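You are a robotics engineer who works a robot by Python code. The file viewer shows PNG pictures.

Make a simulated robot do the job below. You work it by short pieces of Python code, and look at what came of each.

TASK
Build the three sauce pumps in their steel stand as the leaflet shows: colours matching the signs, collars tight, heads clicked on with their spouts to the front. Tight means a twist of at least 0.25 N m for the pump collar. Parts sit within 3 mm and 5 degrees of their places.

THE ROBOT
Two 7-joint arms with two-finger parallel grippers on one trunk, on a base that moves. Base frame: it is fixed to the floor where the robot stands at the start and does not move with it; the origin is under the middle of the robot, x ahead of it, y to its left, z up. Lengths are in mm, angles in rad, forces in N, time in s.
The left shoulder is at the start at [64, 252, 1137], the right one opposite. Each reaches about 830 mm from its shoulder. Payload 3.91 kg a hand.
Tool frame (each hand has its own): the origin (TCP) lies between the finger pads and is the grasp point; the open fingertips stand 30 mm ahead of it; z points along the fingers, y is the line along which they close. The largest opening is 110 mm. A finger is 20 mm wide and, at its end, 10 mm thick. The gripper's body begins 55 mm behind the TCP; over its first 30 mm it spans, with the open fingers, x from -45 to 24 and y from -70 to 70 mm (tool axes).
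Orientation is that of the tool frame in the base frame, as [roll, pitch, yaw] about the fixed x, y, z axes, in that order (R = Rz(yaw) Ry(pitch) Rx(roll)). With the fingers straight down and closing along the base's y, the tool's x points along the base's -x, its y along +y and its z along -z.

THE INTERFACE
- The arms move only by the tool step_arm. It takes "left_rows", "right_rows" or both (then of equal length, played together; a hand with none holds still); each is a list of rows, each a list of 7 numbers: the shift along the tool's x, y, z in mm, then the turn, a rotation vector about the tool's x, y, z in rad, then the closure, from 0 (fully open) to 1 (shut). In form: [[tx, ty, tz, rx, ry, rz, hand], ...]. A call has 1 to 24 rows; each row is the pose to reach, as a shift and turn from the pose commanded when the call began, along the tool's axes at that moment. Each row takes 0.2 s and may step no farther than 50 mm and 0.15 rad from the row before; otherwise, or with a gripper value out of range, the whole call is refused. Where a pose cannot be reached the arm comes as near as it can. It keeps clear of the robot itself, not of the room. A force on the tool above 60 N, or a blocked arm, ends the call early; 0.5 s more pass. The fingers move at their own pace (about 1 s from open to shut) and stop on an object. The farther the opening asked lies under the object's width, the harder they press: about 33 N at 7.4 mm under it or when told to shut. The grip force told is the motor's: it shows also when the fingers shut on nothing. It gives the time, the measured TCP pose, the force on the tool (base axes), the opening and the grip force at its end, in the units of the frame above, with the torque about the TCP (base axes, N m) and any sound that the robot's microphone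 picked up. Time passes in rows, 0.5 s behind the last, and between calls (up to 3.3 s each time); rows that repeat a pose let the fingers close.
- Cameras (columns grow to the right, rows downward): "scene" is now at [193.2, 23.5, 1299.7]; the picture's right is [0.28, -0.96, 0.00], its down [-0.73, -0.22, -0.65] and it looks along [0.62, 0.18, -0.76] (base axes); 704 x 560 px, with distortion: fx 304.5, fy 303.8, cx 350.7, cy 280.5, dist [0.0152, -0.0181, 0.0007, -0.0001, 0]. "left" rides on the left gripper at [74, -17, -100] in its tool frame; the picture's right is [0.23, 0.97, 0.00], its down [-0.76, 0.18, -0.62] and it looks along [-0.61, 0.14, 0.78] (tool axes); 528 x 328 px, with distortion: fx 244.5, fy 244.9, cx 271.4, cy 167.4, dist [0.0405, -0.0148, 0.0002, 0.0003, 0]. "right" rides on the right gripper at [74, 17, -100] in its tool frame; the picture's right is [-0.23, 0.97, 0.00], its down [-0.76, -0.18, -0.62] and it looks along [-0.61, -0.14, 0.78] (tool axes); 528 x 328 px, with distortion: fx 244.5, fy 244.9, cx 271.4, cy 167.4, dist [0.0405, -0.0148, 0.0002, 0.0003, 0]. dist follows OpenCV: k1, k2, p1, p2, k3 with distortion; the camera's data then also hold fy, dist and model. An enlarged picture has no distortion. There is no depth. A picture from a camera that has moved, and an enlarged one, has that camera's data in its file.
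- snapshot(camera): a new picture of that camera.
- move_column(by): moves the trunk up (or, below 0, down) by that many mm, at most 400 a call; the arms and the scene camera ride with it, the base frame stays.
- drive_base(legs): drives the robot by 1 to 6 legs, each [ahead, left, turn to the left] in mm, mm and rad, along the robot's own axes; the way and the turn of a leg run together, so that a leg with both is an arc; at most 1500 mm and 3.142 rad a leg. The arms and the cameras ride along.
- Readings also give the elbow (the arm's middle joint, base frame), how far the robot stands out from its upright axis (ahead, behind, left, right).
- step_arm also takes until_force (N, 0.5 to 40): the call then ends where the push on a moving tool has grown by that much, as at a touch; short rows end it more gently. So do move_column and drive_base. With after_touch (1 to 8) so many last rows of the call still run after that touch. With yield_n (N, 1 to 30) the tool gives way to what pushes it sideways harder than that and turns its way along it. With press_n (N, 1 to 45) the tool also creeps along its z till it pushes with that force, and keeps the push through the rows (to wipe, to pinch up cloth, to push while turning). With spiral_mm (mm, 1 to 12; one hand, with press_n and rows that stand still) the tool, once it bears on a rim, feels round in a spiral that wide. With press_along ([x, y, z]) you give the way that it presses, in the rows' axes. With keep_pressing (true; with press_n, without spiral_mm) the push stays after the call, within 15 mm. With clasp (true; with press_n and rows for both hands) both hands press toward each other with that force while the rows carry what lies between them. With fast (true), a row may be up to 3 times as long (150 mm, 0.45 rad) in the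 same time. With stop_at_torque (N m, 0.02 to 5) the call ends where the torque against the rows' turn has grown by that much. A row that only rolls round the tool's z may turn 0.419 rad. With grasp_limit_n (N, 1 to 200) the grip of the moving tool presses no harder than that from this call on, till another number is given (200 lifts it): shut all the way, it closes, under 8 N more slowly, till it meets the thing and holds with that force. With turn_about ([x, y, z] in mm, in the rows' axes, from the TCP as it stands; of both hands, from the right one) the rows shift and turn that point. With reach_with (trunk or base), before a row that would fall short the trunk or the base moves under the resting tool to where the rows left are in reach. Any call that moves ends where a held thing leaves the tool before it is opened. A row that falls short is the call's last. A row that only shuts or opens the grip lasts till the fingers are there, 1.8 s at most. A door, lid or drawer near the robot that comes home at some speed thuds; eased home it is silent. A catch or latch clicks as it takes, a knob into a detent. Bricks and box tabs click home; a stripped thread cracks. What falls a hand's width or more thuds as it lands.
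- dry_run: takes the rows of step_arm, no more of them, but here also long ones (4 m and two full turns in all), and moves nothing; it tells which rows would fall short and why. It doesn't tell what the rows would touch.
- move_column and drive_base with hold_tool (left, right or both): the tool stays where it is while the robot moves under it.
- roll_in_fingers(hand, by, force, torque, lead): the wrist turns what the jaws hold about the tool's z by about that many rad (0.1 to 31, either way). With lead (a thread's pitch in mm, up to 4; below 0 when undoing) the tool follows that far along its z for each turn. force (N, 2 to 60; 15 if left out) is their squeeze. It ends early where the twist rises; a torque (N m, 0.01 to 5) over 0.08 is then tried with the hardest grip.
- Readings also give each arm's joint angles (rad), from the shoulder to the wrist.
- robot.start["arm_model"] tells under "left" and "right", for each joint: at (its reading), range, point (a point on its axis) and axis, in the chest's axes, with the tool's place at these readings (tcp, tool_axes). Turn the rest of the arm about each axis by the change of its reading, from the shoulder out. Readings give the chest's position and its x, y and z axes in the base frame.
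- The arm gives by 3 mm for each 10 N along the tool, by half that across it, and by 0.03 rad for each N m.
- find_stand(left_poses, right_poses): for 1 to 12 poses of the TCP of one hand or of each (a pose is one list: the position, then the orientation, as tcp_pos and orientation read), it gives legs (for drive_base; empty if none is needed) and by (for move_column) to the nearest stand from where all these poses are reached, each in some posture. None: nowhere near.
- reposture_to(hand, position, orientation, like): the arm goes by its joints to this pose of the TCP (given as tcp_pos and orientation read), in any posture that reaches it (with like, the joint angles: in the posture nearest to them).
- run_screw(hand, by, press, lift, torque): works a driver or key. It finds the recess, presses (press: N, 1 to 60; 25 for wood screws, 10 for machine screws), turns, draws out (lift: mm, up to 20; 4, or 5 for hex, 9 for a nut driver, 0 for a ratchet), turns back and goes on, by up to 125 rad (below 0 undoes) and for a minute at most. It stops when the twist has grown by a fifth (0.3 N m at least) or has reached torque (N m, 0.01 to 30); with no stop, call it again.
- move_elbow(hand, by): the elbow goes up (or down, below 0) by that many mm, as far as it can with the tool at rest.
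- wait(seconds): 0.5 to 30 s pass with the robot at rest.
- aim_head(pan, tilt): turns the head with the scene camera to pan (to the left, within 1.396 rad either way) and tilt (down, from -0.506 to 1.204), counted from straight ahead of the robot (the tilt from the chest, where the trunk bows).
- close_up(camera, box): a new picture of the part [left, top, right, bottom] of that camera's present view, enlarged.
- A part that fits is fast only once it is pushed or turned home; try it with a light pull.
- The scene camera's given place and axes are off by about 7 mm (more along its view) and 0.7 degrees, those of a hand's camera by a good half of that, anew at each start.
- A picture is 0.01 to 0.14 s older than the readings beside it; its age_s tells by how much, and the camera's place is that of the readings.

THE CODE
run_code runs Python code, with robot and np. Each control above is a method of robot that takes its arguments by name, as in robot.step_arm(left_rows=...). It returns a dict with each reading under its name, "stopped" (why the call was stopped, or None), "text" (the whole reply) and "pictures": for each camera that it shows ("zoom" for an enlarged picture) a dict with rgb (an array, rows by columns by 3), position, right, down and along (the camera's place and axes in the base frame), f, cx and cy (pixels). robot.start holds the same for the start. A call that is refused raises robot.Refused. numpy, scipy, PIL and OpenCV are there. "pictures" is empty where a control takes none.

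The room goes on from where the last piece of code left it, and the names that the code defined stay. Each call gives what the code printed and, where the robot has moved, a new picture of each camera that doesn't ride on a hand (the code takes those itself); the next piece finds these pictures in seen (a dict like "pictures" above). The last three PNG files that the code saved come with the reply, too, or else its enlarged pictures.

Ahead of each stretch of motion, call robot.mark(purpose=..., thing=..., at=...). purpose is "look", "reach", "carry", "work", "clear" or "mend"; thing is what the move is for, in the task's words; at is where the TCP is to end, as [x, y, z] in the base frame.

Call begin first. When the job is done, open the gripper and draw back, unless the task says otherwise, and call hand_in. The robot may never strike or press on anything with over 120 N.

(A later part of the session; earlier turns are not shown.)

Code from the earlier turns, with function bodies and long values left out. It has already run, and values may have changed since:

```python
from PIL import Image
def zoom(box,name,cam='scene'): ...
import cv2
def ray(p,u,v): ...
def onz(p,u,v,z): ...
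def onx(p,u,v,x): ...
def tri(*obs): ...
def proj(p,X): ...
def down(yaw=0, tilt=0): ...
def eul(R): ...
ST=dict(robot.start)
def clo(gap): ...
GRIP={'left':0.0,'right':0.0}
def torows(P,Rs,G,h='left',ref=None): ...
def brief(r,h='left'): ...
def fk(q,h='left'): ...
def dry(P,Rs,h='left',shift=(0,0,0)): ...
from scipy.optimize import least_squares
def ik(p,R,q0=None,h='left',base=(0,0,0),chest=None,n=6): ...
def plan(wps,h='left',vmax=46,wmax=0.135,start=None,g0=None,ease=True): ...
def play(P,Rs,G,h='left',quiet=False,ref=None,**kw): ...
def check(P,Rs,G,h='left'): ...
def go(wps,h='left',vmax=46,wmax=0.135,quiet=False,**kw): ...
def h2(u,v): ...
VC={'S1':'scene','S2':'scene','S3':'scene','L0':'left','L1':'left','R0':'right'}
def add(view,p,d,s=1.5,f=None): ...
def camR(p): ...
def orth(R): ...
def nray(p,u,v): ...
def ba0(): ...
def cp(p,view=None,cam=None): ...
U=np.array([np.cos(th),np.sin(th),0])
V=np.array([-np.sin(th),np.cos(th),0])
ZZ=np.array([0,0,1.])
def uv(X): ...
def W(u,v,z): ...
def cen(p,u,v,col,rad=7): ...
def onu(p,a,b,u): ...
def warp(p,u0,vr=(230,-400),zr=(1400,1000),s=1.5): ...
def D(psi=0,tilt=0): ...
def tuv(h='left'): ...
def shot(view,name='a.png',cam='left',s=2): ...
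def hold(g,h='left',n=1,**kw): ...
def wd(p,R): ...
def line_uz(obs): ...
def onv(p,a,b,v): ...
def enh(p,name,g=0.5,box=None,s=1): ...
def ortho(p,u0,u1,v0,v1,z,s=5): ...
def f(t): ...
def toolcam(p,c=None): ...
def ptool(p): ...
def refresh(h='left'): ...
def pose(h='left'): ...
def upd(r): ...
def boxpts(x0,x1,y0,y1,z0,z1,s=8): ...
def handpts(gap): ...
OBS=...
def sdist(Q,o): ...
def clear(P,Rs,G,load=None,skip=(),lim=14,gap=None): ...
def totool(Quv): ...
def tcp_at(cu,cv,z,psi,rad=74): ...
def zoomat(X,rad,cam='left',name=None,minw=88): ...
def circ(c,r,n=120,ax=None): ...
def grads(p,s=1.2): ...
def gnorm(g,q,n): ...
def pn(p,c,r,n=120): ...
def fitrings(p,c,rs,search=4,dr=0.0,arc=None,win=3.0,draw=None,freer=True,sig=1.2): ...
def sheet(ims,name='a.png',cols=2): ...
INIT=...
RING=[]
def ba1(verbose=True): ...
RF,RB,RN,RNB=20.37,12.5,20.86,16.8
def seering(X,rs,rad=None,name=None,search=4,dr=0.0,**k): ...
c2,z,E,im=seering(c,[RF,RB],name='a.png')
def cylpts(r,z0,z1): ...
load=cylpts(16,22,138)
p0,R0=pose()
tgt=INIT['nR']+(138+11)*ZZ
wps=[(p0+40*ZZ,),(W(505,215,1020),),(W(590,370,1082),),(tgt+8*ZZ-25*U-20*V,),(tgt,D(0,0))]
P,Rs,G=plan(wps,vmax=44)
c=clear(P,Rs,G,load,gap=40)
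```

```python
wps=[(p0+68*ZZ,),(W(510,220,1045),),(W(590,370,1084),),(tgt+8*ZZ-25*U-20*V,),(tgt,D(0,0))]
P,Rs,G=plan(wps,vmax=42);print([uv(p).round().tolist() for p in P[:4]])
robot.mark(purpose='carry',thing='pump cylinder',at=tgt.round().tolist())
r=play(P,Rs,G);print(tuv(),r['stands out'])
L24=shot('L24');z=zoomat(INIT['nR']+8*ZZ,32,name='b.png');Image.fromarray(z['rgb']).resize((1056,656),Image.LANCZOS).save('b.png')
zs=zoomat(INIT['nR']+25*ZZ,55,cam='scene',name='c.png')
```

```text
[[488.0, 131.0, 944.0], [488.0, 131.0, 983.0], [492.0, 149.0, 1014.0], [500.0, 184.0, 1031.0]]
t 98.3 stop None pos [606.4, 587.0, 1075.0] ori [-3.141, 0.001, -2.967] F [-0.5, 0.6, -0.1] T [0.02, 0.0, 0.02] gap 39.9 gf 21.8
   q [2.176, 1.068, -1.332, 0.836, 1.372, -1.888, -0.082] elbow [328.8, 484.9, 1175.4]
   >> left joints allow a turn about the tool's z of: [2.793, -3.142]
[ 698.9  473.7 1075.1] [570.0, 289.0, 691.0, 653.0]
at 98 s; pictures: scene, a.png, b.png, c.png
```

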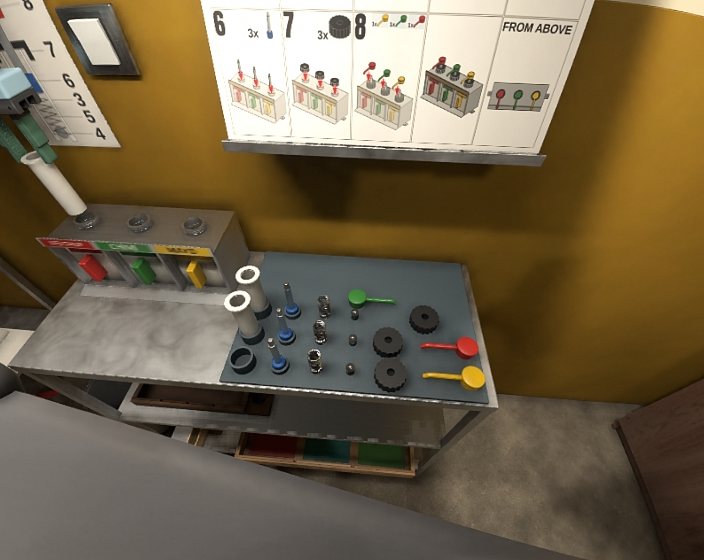

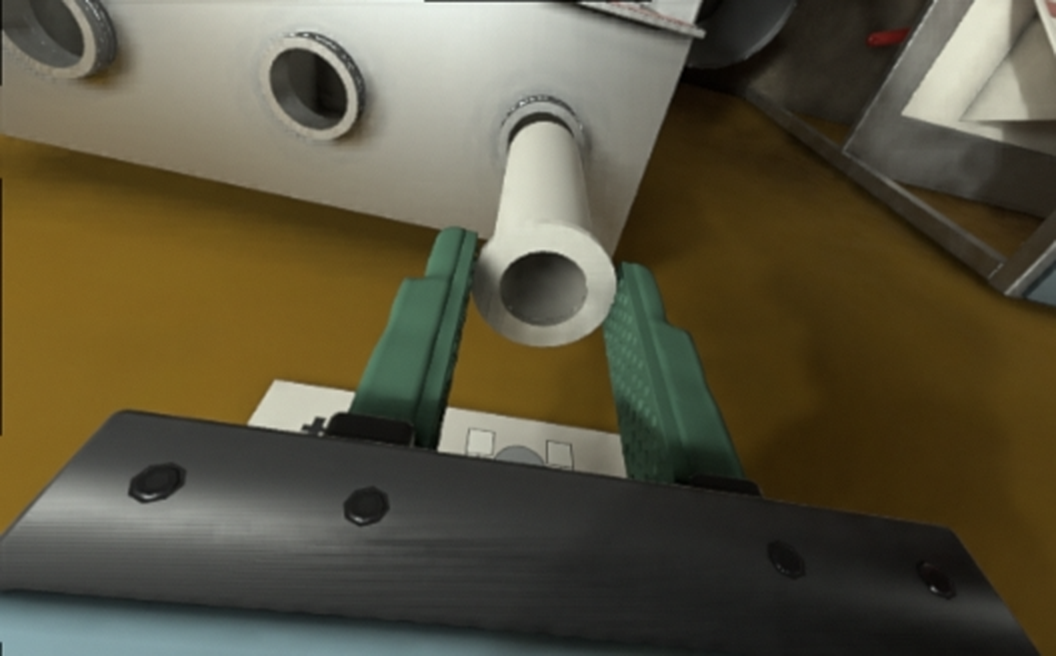

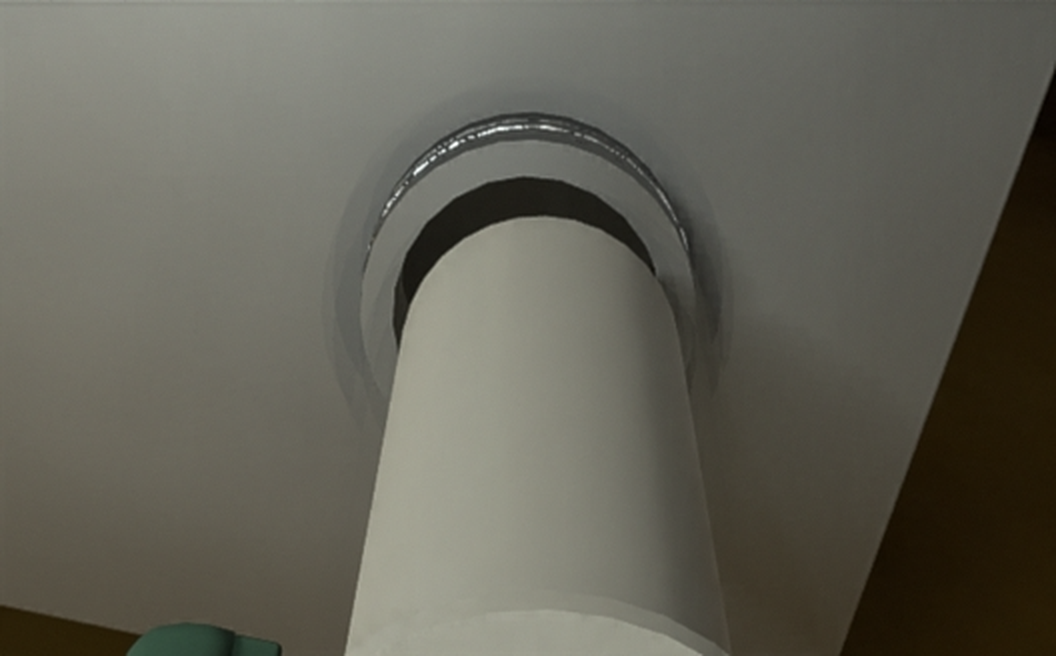

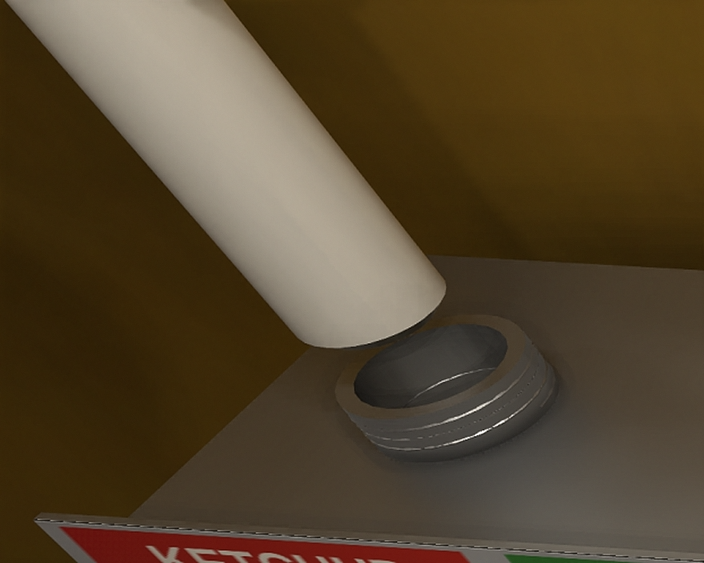

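```python
def arcf(mid,half): return lambda t: np.abs((t-mid+180)%360-180)<=half
def tube_offset(n,zb,verbose=True):
    N=INIT[n];z=zoomat(N+8*ZZ,30);zs=zoomat(N+12*ZZ,36,cam='scene');a,b=cp(z,cam='left'),cp(zs,cam='scene');d=[]
    az=lambda p:np.degrees(np.arctan2((p['position']-N)@V,(p['position']-N)@U))
    na,_,Ea,ra=fitrings(a,N,[RN,RNB],search=3,arc=[arcf(az(a),70)]*2,freer=False,draw=d)
    nb,_,Eb,rb=fitrings(b,N,[RN,RNB],search=3,arc=[arcf(az(b),110)]*2,freer=False,draw=d)
    out=[]
    for p,nn in((a,na),(b,nb)):
        c,r_,E,rms=fitrings(p,np.r_[nn[:2],zb],[RT],search=7,arc=[arcf(az(p),75)],freer=False,draw=d);out.append((p,nn,E[0],c,rms))
    def f(x):
        res=[]
        for p,nn,e,_,_ in out:
            dd=nray(p,e[:,0],e[:,1])@camR(p).T;o=p['position'];Q=o+dd*((x[2]-o[2])/dd[:,2])[:,None];res.append(np.hypot(*(Q-nn)[:,:2].T-x[:2,None])-x[3])
        return np.concatenate(res)
    o=least_squares(f,[0,0,zb,RT],loss='soft_l1',f_scale=0.15);off=np.r_[o.x[:2],0]
    sheet([cv2.resize(i,(528,int(528*i.shape[0]/i.shape[1]))) for i in (d[0],d[2],d[1],d[3])])
    print('neck',uv(na),uv(nb),'rms',round(ra,2),round(rb,2),[round(q[4],2) for q in out],'offset',uv(off)[:2],'z',o.x[2].round(1),'r',o.x[3].round(2),'below tcp',(pose()[0][2]-o.x[2]).round(1),'fit',np.median(abs(o.fun)).round(2))
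    return na,off,o.x[2],(z,Ea)
RT=16.0
na,off,zb,_=tube_offset('nR',943)
p0,R0=pose();cf,zf,Ef,im=seering(p0+21.3*R0[:,2],[RF,RB]);print('flange-neck',uv(cf-na))
```

```text
neck [701.2 473.  925.7] [699.1 472.4 925.7] rms 0.05 0.06 [0.06, 0.09] offset [-1.8  1. ] z 945.0 r 16.08 below tcp 130.2 fit 0.05
ring [ 699.1  473.7 1053.8] [20.41 12.5 ] 0.05 [106, 120]
flange-neck [ -2.1   0.7 128.2]
at 98 s; pictures: a.png
```

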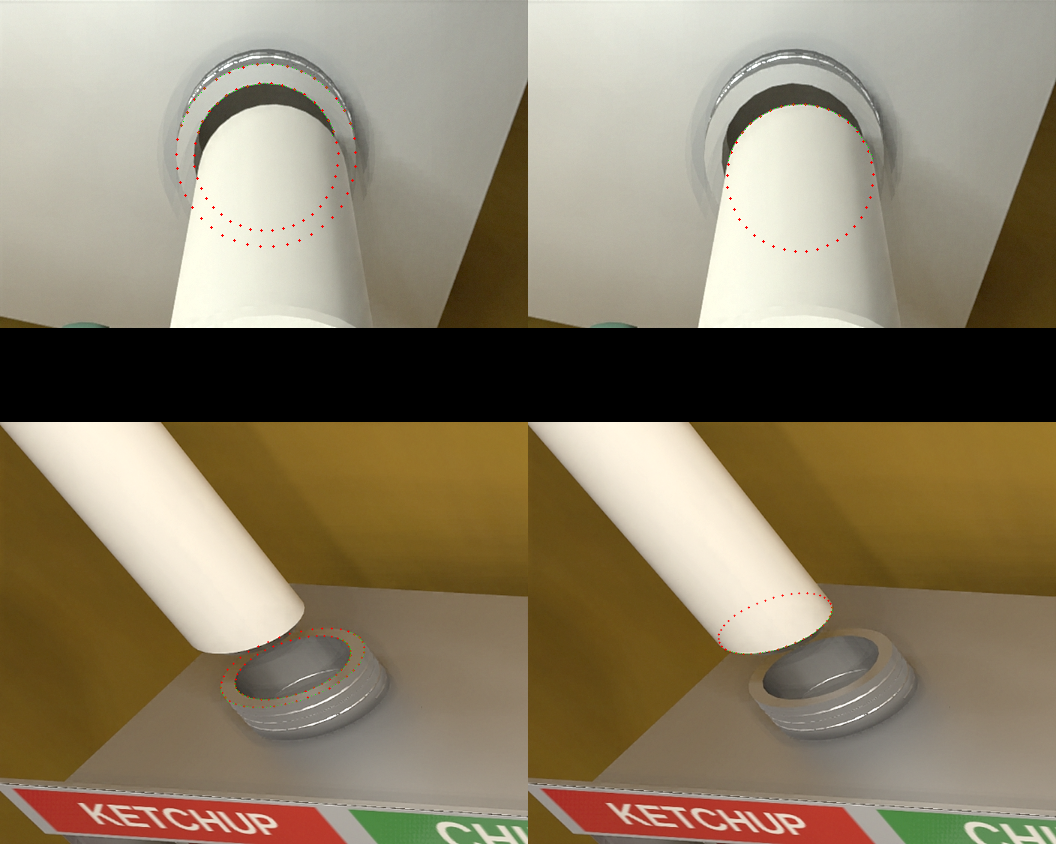

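```python
RT=16.08
def rel(d,n=None,g=None,vmax=20,R=None,**kw):
    p0,R0=pose();return go([(p0+np.array(d),R,g)],vmax=vmax,**kw)
r=rel(-off-13*ZZ,vmax=8)
na,off,zb,_=tube_offset('nR',zb-13)
```

```text
t 99.2 stop None pos [609.0, 586.1, 1062.7] ori [-3.141, 0.001, -2.967] F [0.5, -0.3, -0.8] T [0.02, -0.03, -0.03] gap 39.9 gf 22.2
   q [2.143, 1.073, -1.325, 0.855, 1.382, -1.862, -0.066] elbow [329.3, 483.3, 1167.6]
   >> left joints allow a turn about the tool's z of: [2.793, -2.967]
neck [701.2 472.6 925.7] [699.  472.3 925.7] rms 0.05 0.06 [0.05, 0.07] offset [ 0.9 -1.1] z 931.2 r 16.12 below tcp 130.9 fit 0.05
at 99 s; pictures: scene, a.png
```

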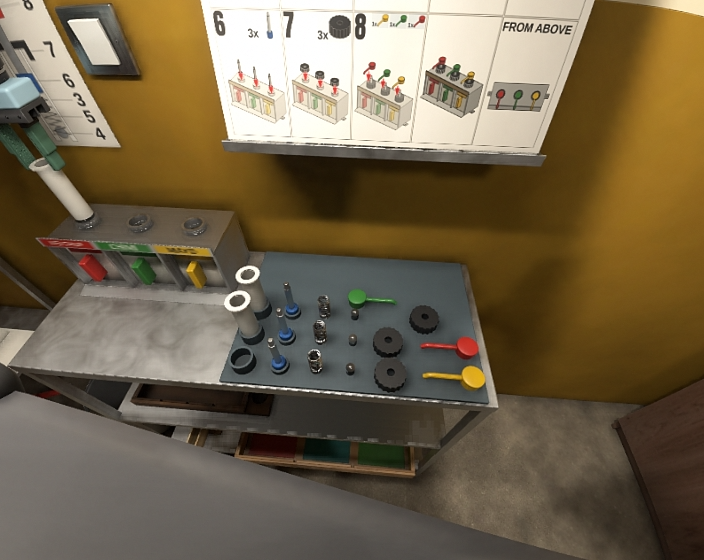

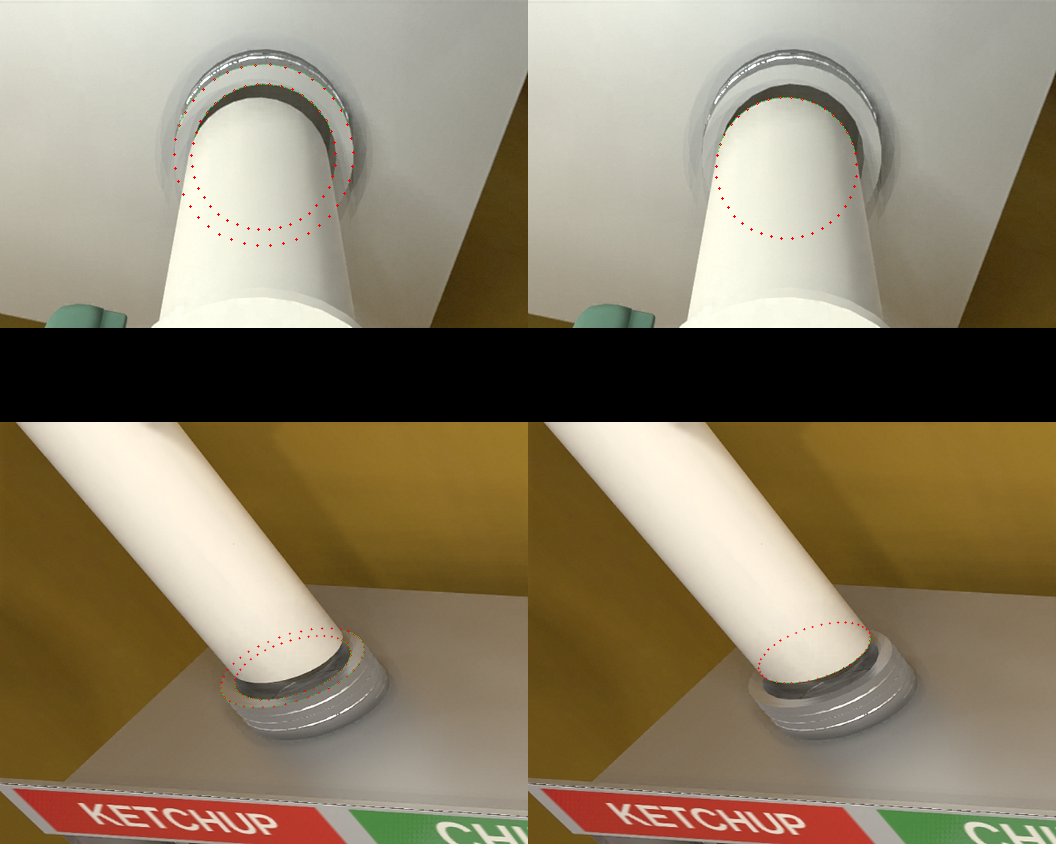

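```python
def down_to(d,off=(0,0,0),first=4,step=10,g=None,**kw):
    p0,R0=pose();q=p0+np.array(off,float);ds=np.r_[first,np.linspace(first,d,int(np.ceil((d-first)/step))+1)[1:]]
    P=np.array([q-x*ZZ for x in ds]);return play(P,np.array([R0]*len(P)),np.full(len(P),GRIP['left'] if g is None else g),**kw)
robot.mark(purpose='carry',thing='pump cylinder',at=(INIT['nR']+30*ZZ).round().tolist())
r=down_to(110,-0.75*off,first=3,until_force=5)
print(tuv());L25=shot('L25');zs=zoomat(INIT['nR']+15*ZZ,45,cam='scene',name='c.png')
```

```text
t 104.5 stop stopped in row 12 (left hand): the force on the tool changed by as much as was asked; the commanded pose now lies on the row's line, as far along as the tool got pos [608.1, 584.7, 955.0] ori [-3.141, 0.002, -2.967] F [-1.0, 0.1, 0.6] T [0.02, -0.02, 0.01] gap 39.9 gf 22.4
   q [1.89, 1.129, -1.325, 0.942, 1.452, -1.635, -0.024] elbow [313.8, 496.4, 1132.4]
   >> left joints allow a turn about the tool's z of: [2.967, -2.967] | stopped in row 12 (left hand): the force on the tool changed by as much as was asked; the commanded pose now lies on the row's line, as far along as the tool got
[700.3 472.2 955.3]
at 104 s; pictures: scene, a.png, c.png
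```

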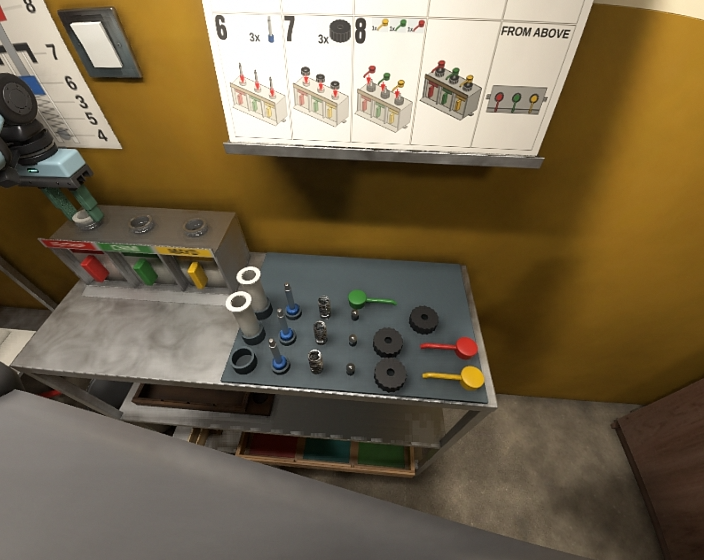

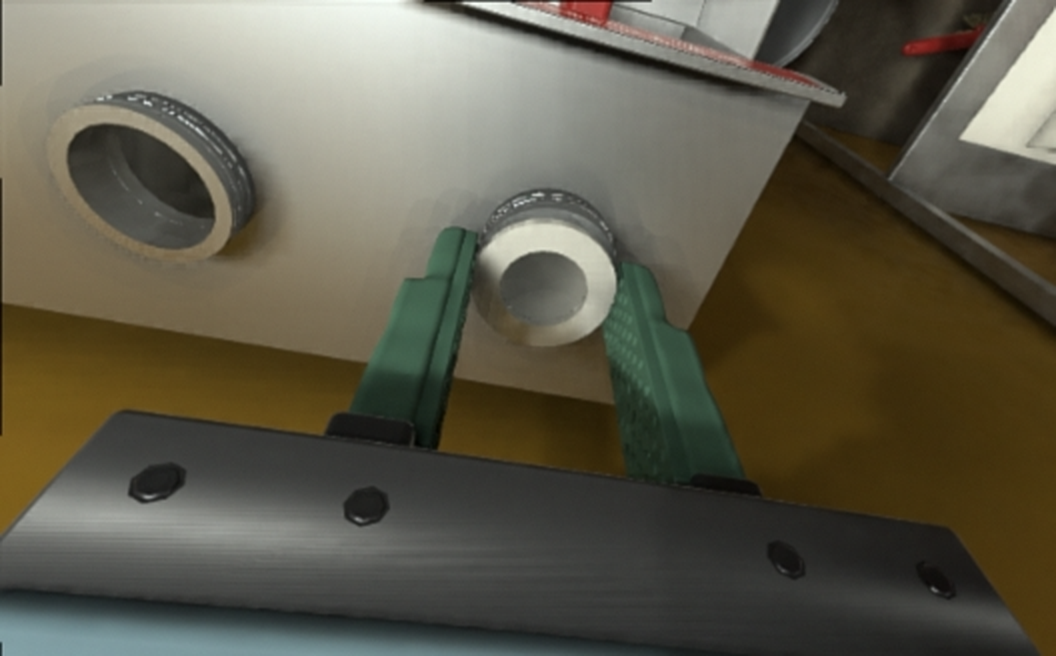

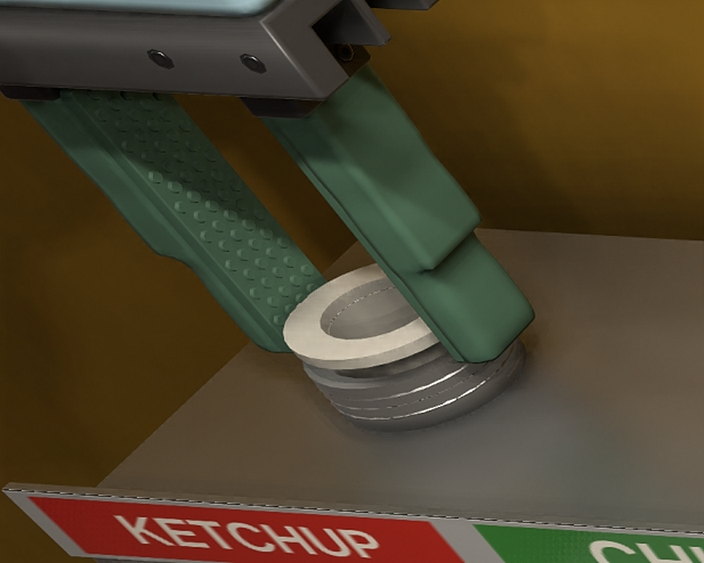

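```python
robot.mark(purpose='clear',thing='pump cylinder',at=(pose()[0]+30*ZZ).round().tolist())
r=hold(clo(54))
def ring3(X,rs,**k):
    # fit height too, from the known radii
    c,z,E,im=seering(X,rs,**k);p=cp(z,cam='left');o=p['position'];D_=[nray(p,e[:,0],e[:,1])@camR(p).T for e in E]
    f=lambda x:np.concatenate([np.hypot(*((o+d*((x[2]-o[2])/d[:,2])[:,None])-x)[:,:2].T)-r_ for d,r_ in zip(D_,rs)])
    x=least_squares(f,c,loss='cauchy',f_scale=0.12).x;print('  3d',uv(x));return x,im
x,im=ring3(INIT['nR']+3*ZZ+1.5*U,[RF,RB]);Image.fromarray(im).save('b.png');SEAT={'nR':x}
OBS['neck2']=('c',699.5,472.4,21.5,900,930)
c=INIT['cyl1'];p0,R0=pose()
wps=[(p0+28*ZZ,),(W(640,370,1000),),(W(555,170,992),),(c+66*ZZ,D(0,0),clo(60))]
P,Rs,G=plan(wps,vmax=46);print(clear(P,Rs,G),check(P,Rs,G),len(P))
robot.mark(purpose='reach',thing='pump cylinder',at=(c+22*ZZ).round().tolist())
r=play(P,Rs,G)
c,z,E,im=seering(c,[RF,RB],name='a.png');RING.append(['L26',z,'cyl1',E]);VC['L26']='left'
```

```text
t 105.5 stop None pos [608.1, 584.7, 955.0] ori [-3.141, 0.001, -2.967] F [-0.5, -0.3, -0.2] T [-0.01, -0.01, -0.03] gap 54.2 gf 0.1
   q [1.89, 1.131, -1.326, 0.942, 1.452, -1.635, -0.024] elbow [313.8, 496.4, 1132.4]
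   >> left joints allow a turn about the tool's z of: [2.967, -2.967]
ring [700.6 473.  928.7] [20.3  12.46] 0.05 [120, 120]
  3d [700.8 473.1 928.2]
({('finger', 'neck2'): (6.2, 0)}, 'wrist dist', 367, 598) every row is in reach 11
t 108.1 stop None pos [514.9, 221.9, 968.2] ori [-3.141, -0.002, -2.967] F [-0.8, -0.4, -0.5] T [-0.02, -0.02, -0.01] gap 60.7 gf 0.0
   q [1.848, 1.014, -1.318, 2.101, 1.545, -1.709, 1.248] elbow [345.2, 474.8, 1116.1]
   >> left joints allow a turn about the tool's z of: [4.189, -1.745]
ring [543.4 130.5 901. ] [20.44 12.53] 0.05 [115, 107]
at 108 s; pictures: scene, b.png, a.png
```

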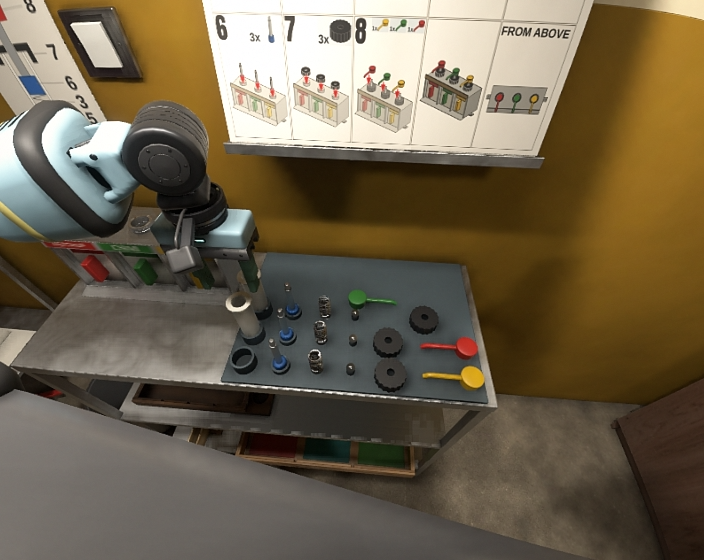

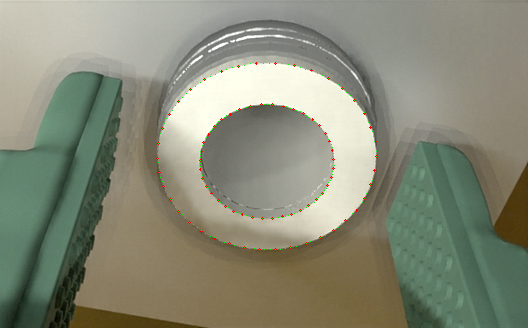

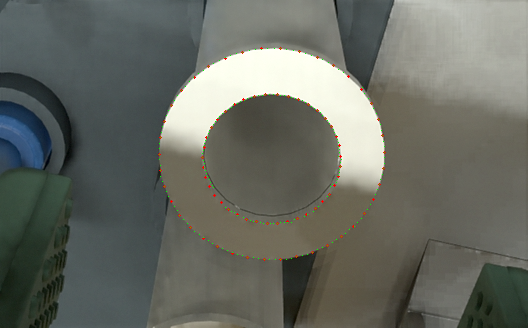

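```python
r=go([(c+22*ZZ,D(0,0),clo(54))],vmax=22,quiet=True)
r=hold(1.0)
c2,z,E,im=seering(c,[RF,RB]);print('offset in tool',((c2-pose()[0])@pose()[1]).round(2))
assert 38<ST['left_finger_gap']<42
del OBS['cyl1'];OBS['hold1']=('c',543.9,129.5,21,780,808)
p0,R0=pose();tgt=INIT['nG']+1.0*U+143*ZZ
wps=[(p0+68*ZZ,),(W(560,205,1050),),(tgt+12*ZZ-45*U-45*V,),(tgt,D(0,0))]
P,Rs,G=plan(wps,vmax=42);cl=clear(P,Rs,G,load,gap=40);print(cl,check(P,Rs,G),len(P))
assert all(v[0]>3 for k,v in cl[0].items() if v[1]>0)
robot.mark(purpose='carry',thing='pump cylinder',at=(INIT['nG']+30*ZZ).round().tolist())
r=play(P,Rs,G);print(tuv(),r['stands out'])
na,off,zb,_=tube_offset('nG',938)
```

```text
t 110.5 stop None pos [513.2, 221.9, 923.0] ori [-3.138, 0.002, -2.967] F [-0.2, 0.3, -0.5] T [-0.02, 0.03, 0.0] gap 39.9 gf 22.4
   q [1.775, 1.025, -1.382, 2.107, 1.447, -1.613, 1.243] elbow [339.3, 475.7, 1104.0]
   >> left joints allow a turn about the tool's z of: [4.189, -1.745]
ring [544.3 129.  901. ] [20.33 12.53] 0.05 [113, 117]
offset in tool [-0.19 -0.03 21.36]
({('load', 'mat'): (2.6, 0), ('load', 'table'): (10.6, 0), ('load', 'hold1'): (-5.9, 0), ('load', 'sign'): (8.8, 7), ('load', 'neck1'): (3.6, 10)}, 'wrist dist', 366, 564) every row is in reach 11
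t 113.1 stop None pos [625.2, 480.0, 1069.6] ori [-3.138, 0.002, -2.967] F [-0.2, 0.2, -0.2] T [0.0, -0.03, -0.01] gap 39.9 gf 22.3
   q [2.046, 1.059, -1.225, 1.192, 1.445, -1.911, 0.288] elbow [331.9, 483.7, 1157.9]
   >> left joints allow a turn about the tool's z of: [3.142, -2.618]
[ 698.8  365.7 1070. ] [588.0, 287.0, 600.0, 653.0]
neck [700.2 365.8 925.6] [698.6 364.6 925.6] rms 0.05 0.05 [0.05, 0.06] offset [-0.5 -0. ] z 938.9 r 16.2 below tcp 131.1 fit 0.04
at 113 s; pictures: scene, a.png
```

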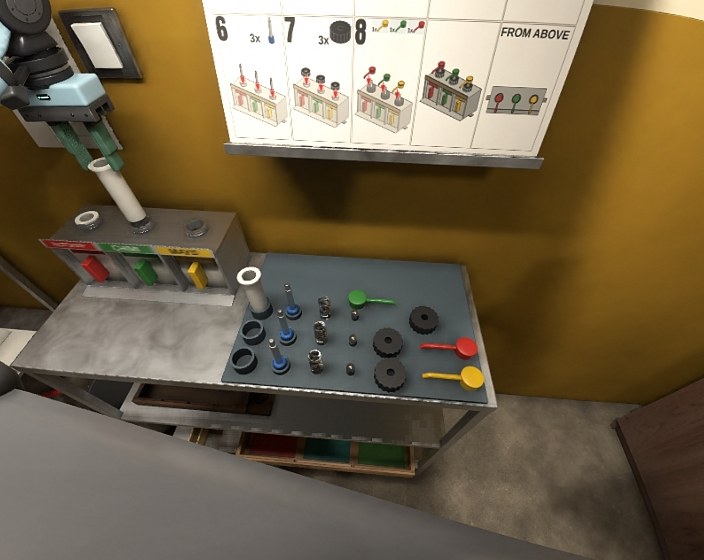

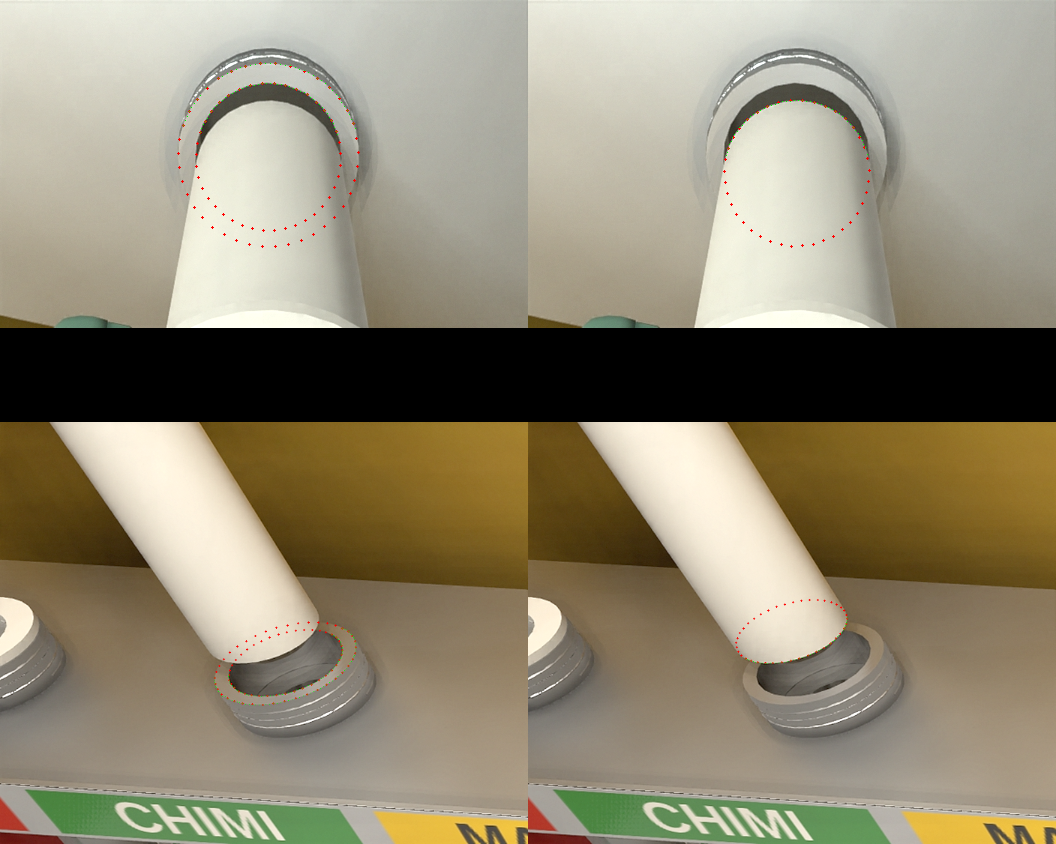

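```python
r=down_to(pose()[0][2]-951,-0.7*off,first=6,until_force=5)
print(tuv());assert tuv()[2]<958
robot.mark(purpose='clear',thing='pump cylinder',at=(pose()[0]+30*ZZ).round().tolist())
r=hold(clo(54))
x,im=ring3(INIT['nG']+3*ZZ+1.5*U,[RF,RB]);Image.fromarray(im).save('b.png');SEAT['nG']=x
assert x[2]<930.5
OBS['neck1']=('c',699.5,365,21.5,900,930)
c=INIT['cyl2'];p0,R0=pose();Rt=D(0,9)
wps=[(p0+28*ZZ,),(W(640,280,992),D(0,4)),(W(594,160,985),Rt),(c-22*Rt[:,2]+44*ZZ,Rt,clo(60))]
P,Rs,G=plan(wps,vmax=46);cl=clear(P,Rs,G,lim=25);print(cl,check(P,Rs,G),len(P))
assert all(v[0]>10 for k,v in cl[0].items() if v[1]>0)
robot.mark(purpose='reach',thing='pump cylinder',at=(c+22*ZZ).round().tolist())
r=play(P,Rs,G)
c,z,E,im=seering(c,[RF,RB],name='a.png');RING.append(['L27',z,'cyl2',E]);VC['L27']='left'
```

```text
t 118.5 stop stopped in row 13 (left hand): the force on the tool changed by as much as was asked; the commanded pose now lies on the row's line, as far along as the tool got pos [626.9, 480.2, 956.1] ori [-3.14, 0.002, -2.967] F [-0.5, -0.3, 0.9] T [0.05, 0.0, -0.01] gap 39.9 gf 22.3
   q [1.833, 1.107, -1.272, 1.262, 1.452, -1.662, 0.311] elbow [319.8, 489.8, 1121.9]
   >> left joints allow a turn about the tool's z of: [3.316, -2.618] | stopped in row 13 (left hand): the force on the tool changed by as much as was asked; the commanded pose now lies on the row's line, as far along as the tool got
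[700.1 364.9 956.4]
t 119.1 stop None pos [626.9, 480.2, 956.0] ori [-3.14, 0.002, -2.967] F [0.6, 0.4, 0.5] T [0.0, 0.01, 0.03] gap 54.1 gf 0.0
   q [1.833, 1.108, -1.272, 1.264, 1.452, -1.662, 0.312] elbow [315.6, 491.4, 1117.7]
   >> left joints allow a turn about the tool's z of: [3.316, -2.618]
ring [700.  364.8 928.6] [20.48 12.58] 0.04 [120, 120]
  3d [699.6 364.7 929.3]
({('finger', 'stand'): (20.4, 0), ('finger', 'neck1'): (6.9, 0), ('wrist', 'switch'): (17.5, 0)}, 'wrist dist', 387, 552) every row is in reach 8
t 121.2 stop None pos [563.7, 230.4, 965.1] ori [3.139, 0.157, -2.972] F [0.1, -0.5, 0.5] T [0.0, 0.01, -0.02] gap 60.4 gf 0.0
   q [1.819, 0.984, -1.288, 2.03, 1.37, -1.663, 1.176] elbow [350.0, 469.9, 1111.4]
   >> left joints allow a turn about the tool's z of: [4.189, -1.745]
ring [602.5 128.9 900.9] [20.38 12.55] 0.05 [118, 114]
at 121 s; pictures: scene, b.png, a.png
```

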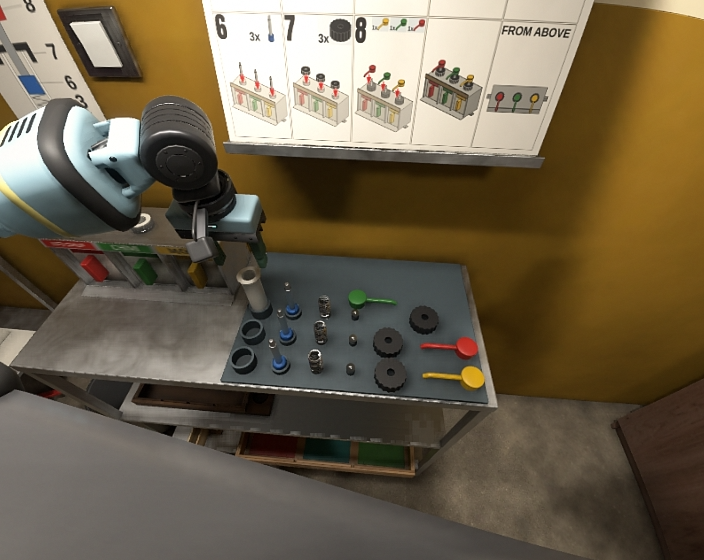

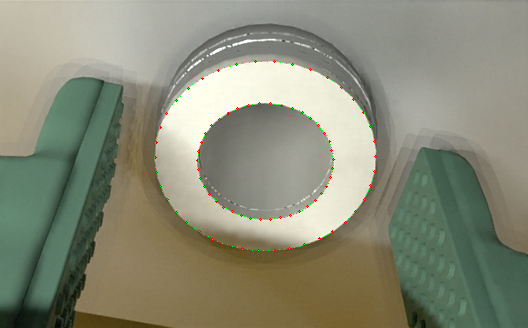

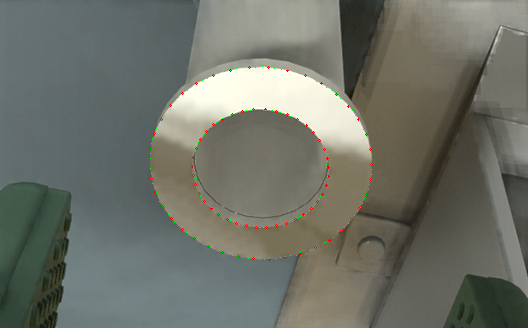

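```python
r=go([(c-22*Rt[:,2],Rt,clo(54))],vmax=22,quiet=True)
r=hold(1.0)
c2,z,E,im=seering(c,[RF,RB]);ot=(c2-pose()[0])@pose()[1];print('offset in tool',ot.round(2))
assert 38<ST['left_finger_gap']<42
del OBS['cyl2'];OBS['hold2']=('c',600.8,129.2,21,780,808)
p0,R0=pose();load=(cylpts(16,-116,0)+c2-p0)@R0
tgt=INIT['nY']+1.0*U+(143-21.3)*ZZ-Rt@ot
wps=[(p0+68*ZZ,),(W(592,185,1065),),(W(625,245,1082),),(tgt+6*ZZ-25*U,),(tgt,Rt)]
P,Rs,G=plan(wps,vmax=38);cl=clear(P,Rs,G,load,gap=40,lim=25);print(cl,check(P,Rs,G),len(P))
assert all(v[0]>3 for k,v in cl[0].items() if v[1]>0)
robot.mark(purpose='carry',thing='pump cylinder',at=(INIT['nY']+30*ZZ).round().tolist())
r=play(P,Rs,G);print(tuv(),r['stands out'])
na,off,zb,_=tube_offset('nY',938)
```

```text
t 123.3 stop None pos [567.2, 230.3, 922.1] ori [-3.141, 0.157, -2.972] F [-0.7, 0.3, 0.4] T [-0.01, 0.0, 0.0] gap 40.2 gf 22.3
   q [1.738, 0.981, -1.319, 2.009, 1.286, -1.587, 1.168] elbow [348.6, 469.6, 1089.3]
   >> left joints allow a turn about the tool's z of: [4.189, -1.92]
ring [600.6 128.8 900.9] [20.25 12.56] 0.07 [116, 112]
offset in tool [ 1.39 -0.06 21.84]
({('load', 'mat'): (2.5, 0), ('load', 'table'): (10.5, 0), ('load', 'hold1'): (19.7, 0), ('load', 'hold2'): (-5.4, 0), ('load', 'sign'): (12.1, 7), ('load', 'neck0'): (4.3, 9), ('load', 'stand'): (17.3, 9)}, 'wrist dist', 392, 507) every row is in reach 10
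t 125.8 stop None pos [641.6, 373.7, 1069.5] ori [3.139, 0.155, -2.973] F [0.5, 0.1, -0.9] T [0.02, -0.01, 0.0] gap 40.2 gf 22.4
   q [1.997, 1.018, -1.183, 1.511, 1.433, -1.806, 0.627] elbow [341.7, 473.1, 1150.5]
   >> left joints allow a turn about the tool's z of: [3.491, -2.269]
[ 697.2  256.6 1068.9] [596.0, 288.0, 592.0, 653.0]
neck [699.1 256.4 925.7] [697.9 256.7 925.7] rms 0.05 0.06 [0.05, 0.07] offset [-4.7 -1.7] z 943.7 r 17.3 below tcp 125.2 fit 0.35
at 126 s; pictures: scene, a.png
```

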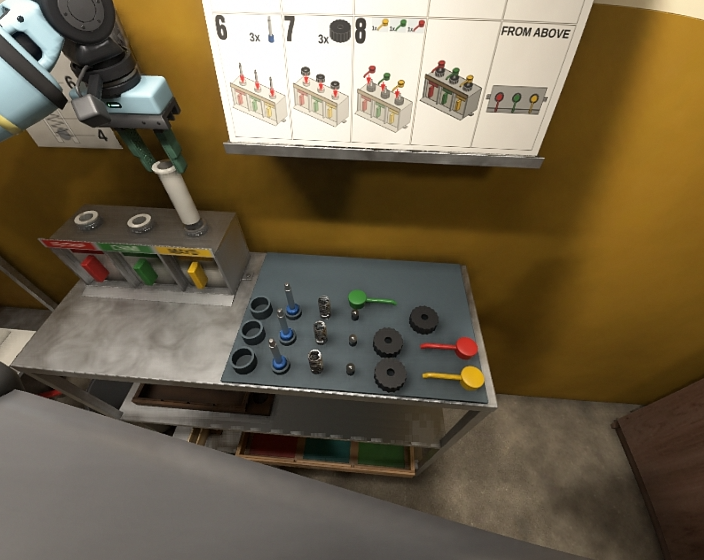

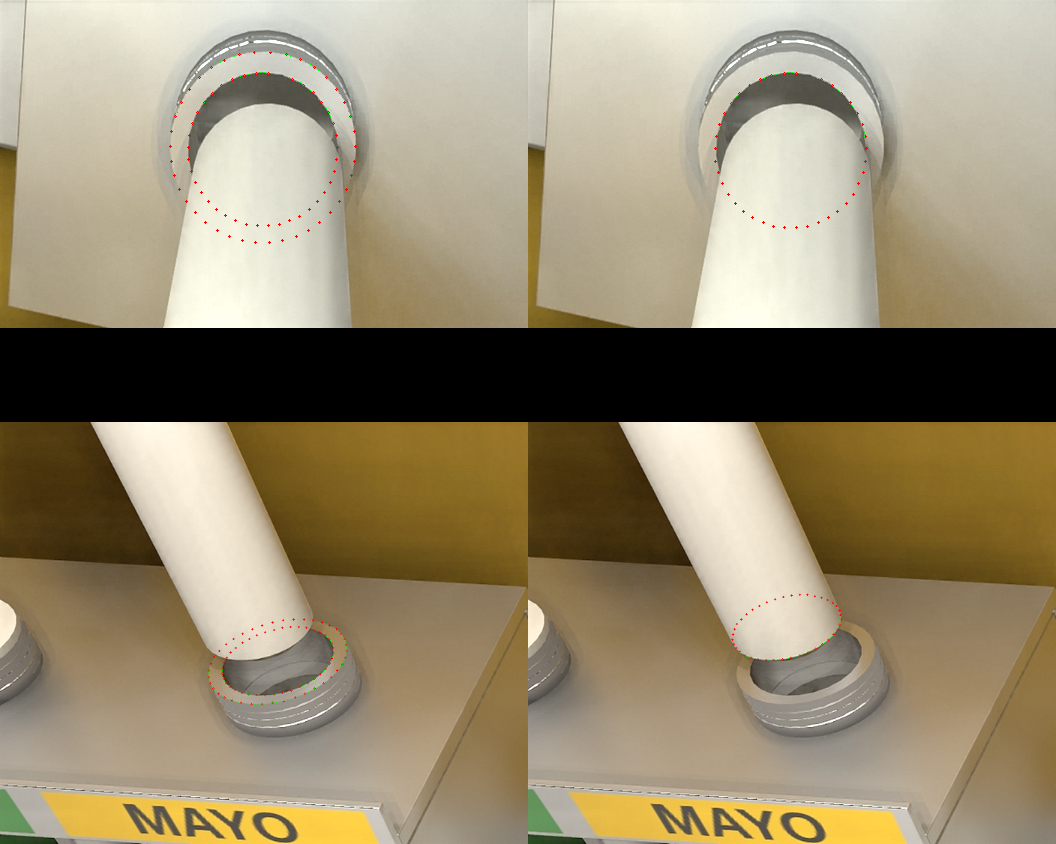

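```python
def tube_offset(n,zb,search=3.0):
    N=INIT[n];z=zoomat(N+8*ZZ,30);zs=zoomat(N+12*ZZ,36,cam='scene');a,b=cp(z,cam='left'),cp(zs,cam='scene');d=[]
    az=lambda p:np.degrees(np.arctan2((p['position']-N)@V,(p['position']-N)@U))
    na,_,Ea,ra=fitrings(a,N,[RN,RNB],search=3,arc=[arcf(az(a),70)]*2,freer=False,draw=d)
    nb,_,Eb,rb=fitrings(b,N,[RN,RNB],search=3,arc=[arcf(az(b),110)]*2,freer=False,draw=d)
    out=[]
    for p,nn in((a,na),(b,nb)):
        c,r_,E,rms=fitrings(p,np.r_[nn[:2],zb],[RT],search=search,arc=[arcf(az(p),75)],freer=False,draw=d);out.append((p,nn,E[0],c,rms))
    def f(x):
        res=[]
        for p,nn,e,_,_ in out:
            dd=nray(p,e[:,0],e[:,1])@camR(p).T;o=p['position'];Q=o+dd*((x[2]-o[2])/dd[:,2])[:,None];res.append(np.hypot(*(Q-nn)[:,:2].T-x[:2,None])-x[3])
        return np.concatenate(res)
    o=least_squares(f,[0,0,zb,RT],loss='soft_l1',f_scale=0.15);off=np.r_[o.x[:2],0]
    sheet([cv2.resize(i,(528,int(528*i.shape[0]/i.shape[1]))) for i in (d[0],d[2],d[1],d[3])])
    print('neck',uv(na),uv(nb),'offset',uv(off)[:2],'z',o.x[2].round(1),'r',o.x[3].round(2),'below tcp',(pose()[0][2]-o.x[2]).round(1),'fit',np.median(abs(o.fun)).round(2))
    return na,off,o.x[2],(z,Ea)
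na,off,zb,_=tube_offset('nY',938)
p0,R0=pose();cf,zf,Ef,im=seering(p0+R0@ot,[RF,RB]);print('flange-neck',uv(cf-na))
```

```text
neck [699.1 256.4 925.7] [697.9 256.7 925.7] offset [0.6 1.3] z 938.6 r 16.16 below tcp 130.3 fit 0.04
ring [ 699.3  256.6 1047.1] [20.36 12.49] 0.06 [117, 120]
flange-neck [  0.2   0.2 121.4]
at 126 s; pictures: a.png
```

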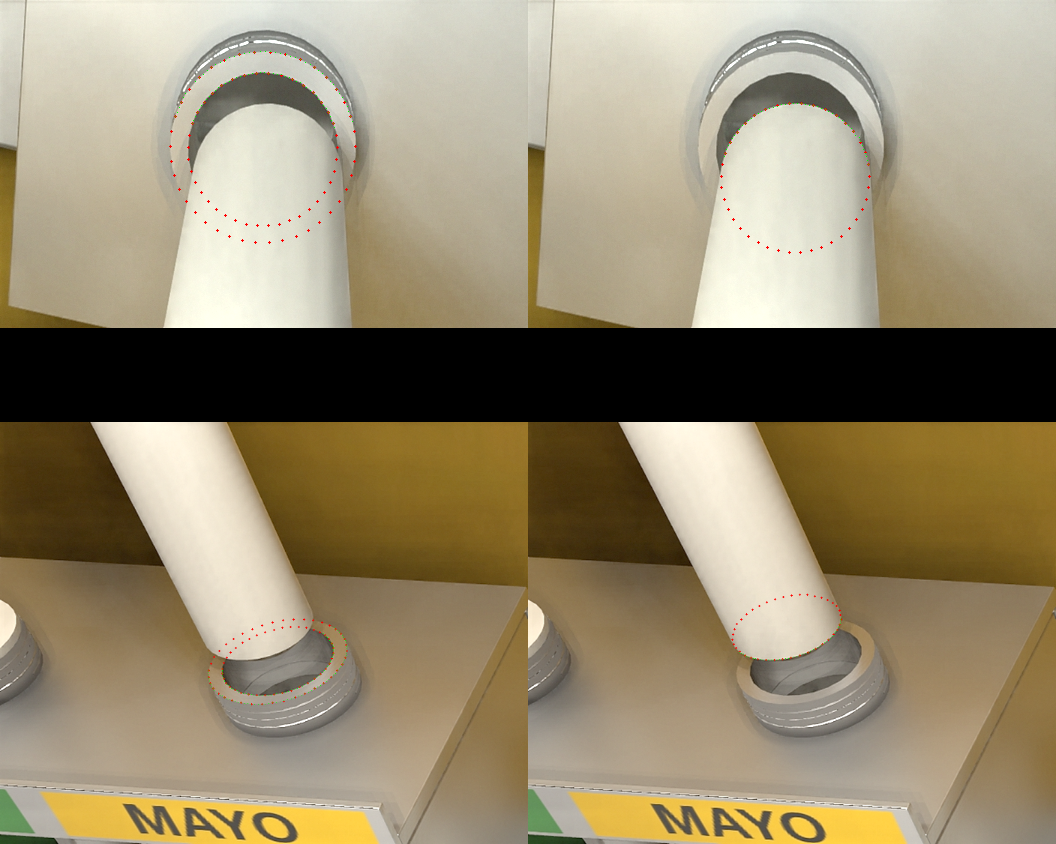

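```python
r=down_to(pose()[0][2]-951,-0.6*off,first=6,until_force=5)
print(tuv());assert tuv()[2]<959
robot.mark(purpose='clear',thing='pump cylinder',at=(pose()[0]+30*ZZ).round().tolist())
r=hold(clo(54))
x,im=ring3(INIT['nY']+3*ZZ+1.5*U,[RF,RB]);Image.fromarray(im).save('b.png');SEAT['nY']=x
assert x[2]<930.5
OBS['neck0']=('c',699,256.7,21.5,900,930)
B=[W(487.3,-60,803),W(543.9,-60.3,803),W(600.8,-60.5,803)]
p0,R0=pose()
wps=[(p0+28*ZZ,),(W(620,215,990),D(0,6)),(W(530,60,960),D(0,2),clo(36)),(W(490,-52,895),D(0,0)),(B[0]+62*ZZ,D(0,0),clo(30))]
P,Rs,G=plan(wps,vmax=46);cl=clear(P,Rs,G,lim=20);print(cl,check(P,Rs,G),len(P))
assert all(v[0]>8 for k,v in cl[0].items() if v[1]>0)
robot.mark(purpose='reach',thing='ball',at=(B[0]+25*ZZ).round().tolist())
r=play(P,Rs,G);L28=shot('L28')
zb0=zoomat(B[0],14,name='c.png')
```

```text
t 131.2 stop stopped in row 13 (left hand): the force on the tool changed by as much as was asked; the commanded pose now lies on the row's line, as far along as the tool got pos [641.6, 374.1, 956.6] ori [3.141, 0.155, -2.97] F [-0.4, 0.1, 0.4] T [0.0, 0.0, -0.02] gap 40.2 gf 22.2
   q [1.791, 1.063, -1.25, 1.576, 1.361, -1.566, 0.653] elbow [328.3, 486.0, 1110.8]
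   >> left joints allow a turn about the tool's z of: [3.665, -2.269] | stopped in row 13 (left hand): the force on the tool changed by as much as was asked; the commanded pose now lies on the row's line, as far along as the tool got
[697.8 256.2 957.2]
t 131.8 stop None pos [641.6, 374.0, 956.6] ori [3.141, 0.155, -2.97] F [0.6, 0.2, 0.3] T [0.0, -0.01, 0.0] gap 54.0 gf 0.0
   q [1.791, 1.063, -1.25, 1.576, 1.361, -1.566, 0.653] elbow [328.3, 486.0, 1110.8]
   >> left joints allow a turn about the tool's z of: [3.665, -2.269]
ring [700.6 256.  928.7] [20.49 12.61] 0.05 [119, 119]
  3d [700.  255.9 929.4]
({('finger', 'stand'): (19.9, 0), ('finger', 'neck0'): (7.0, 0), ('finger', 'spr0'): (15.8, 10)}, 'wrist dist', 363, 494) every row is in reach 12
t 134.5 stop None pos [489.1, 24.6, 865.5] ori [-3.139, 0.004, -2.971] F [0.1, -0.3, 0.0] T [-0.03, 0.01, -0.01] gap 30.4 gf 0.1
   q [1.653, 0.459, -1.449, 1.993, 1.246, -1.658, 1.667] elbow [437.6, 330.3, 1032.3]
   >> left joints allow a turn about the tool's z of: [4.712, -1.396]
at 135 s; pictures: scene, b.png, a.png, c.png
```

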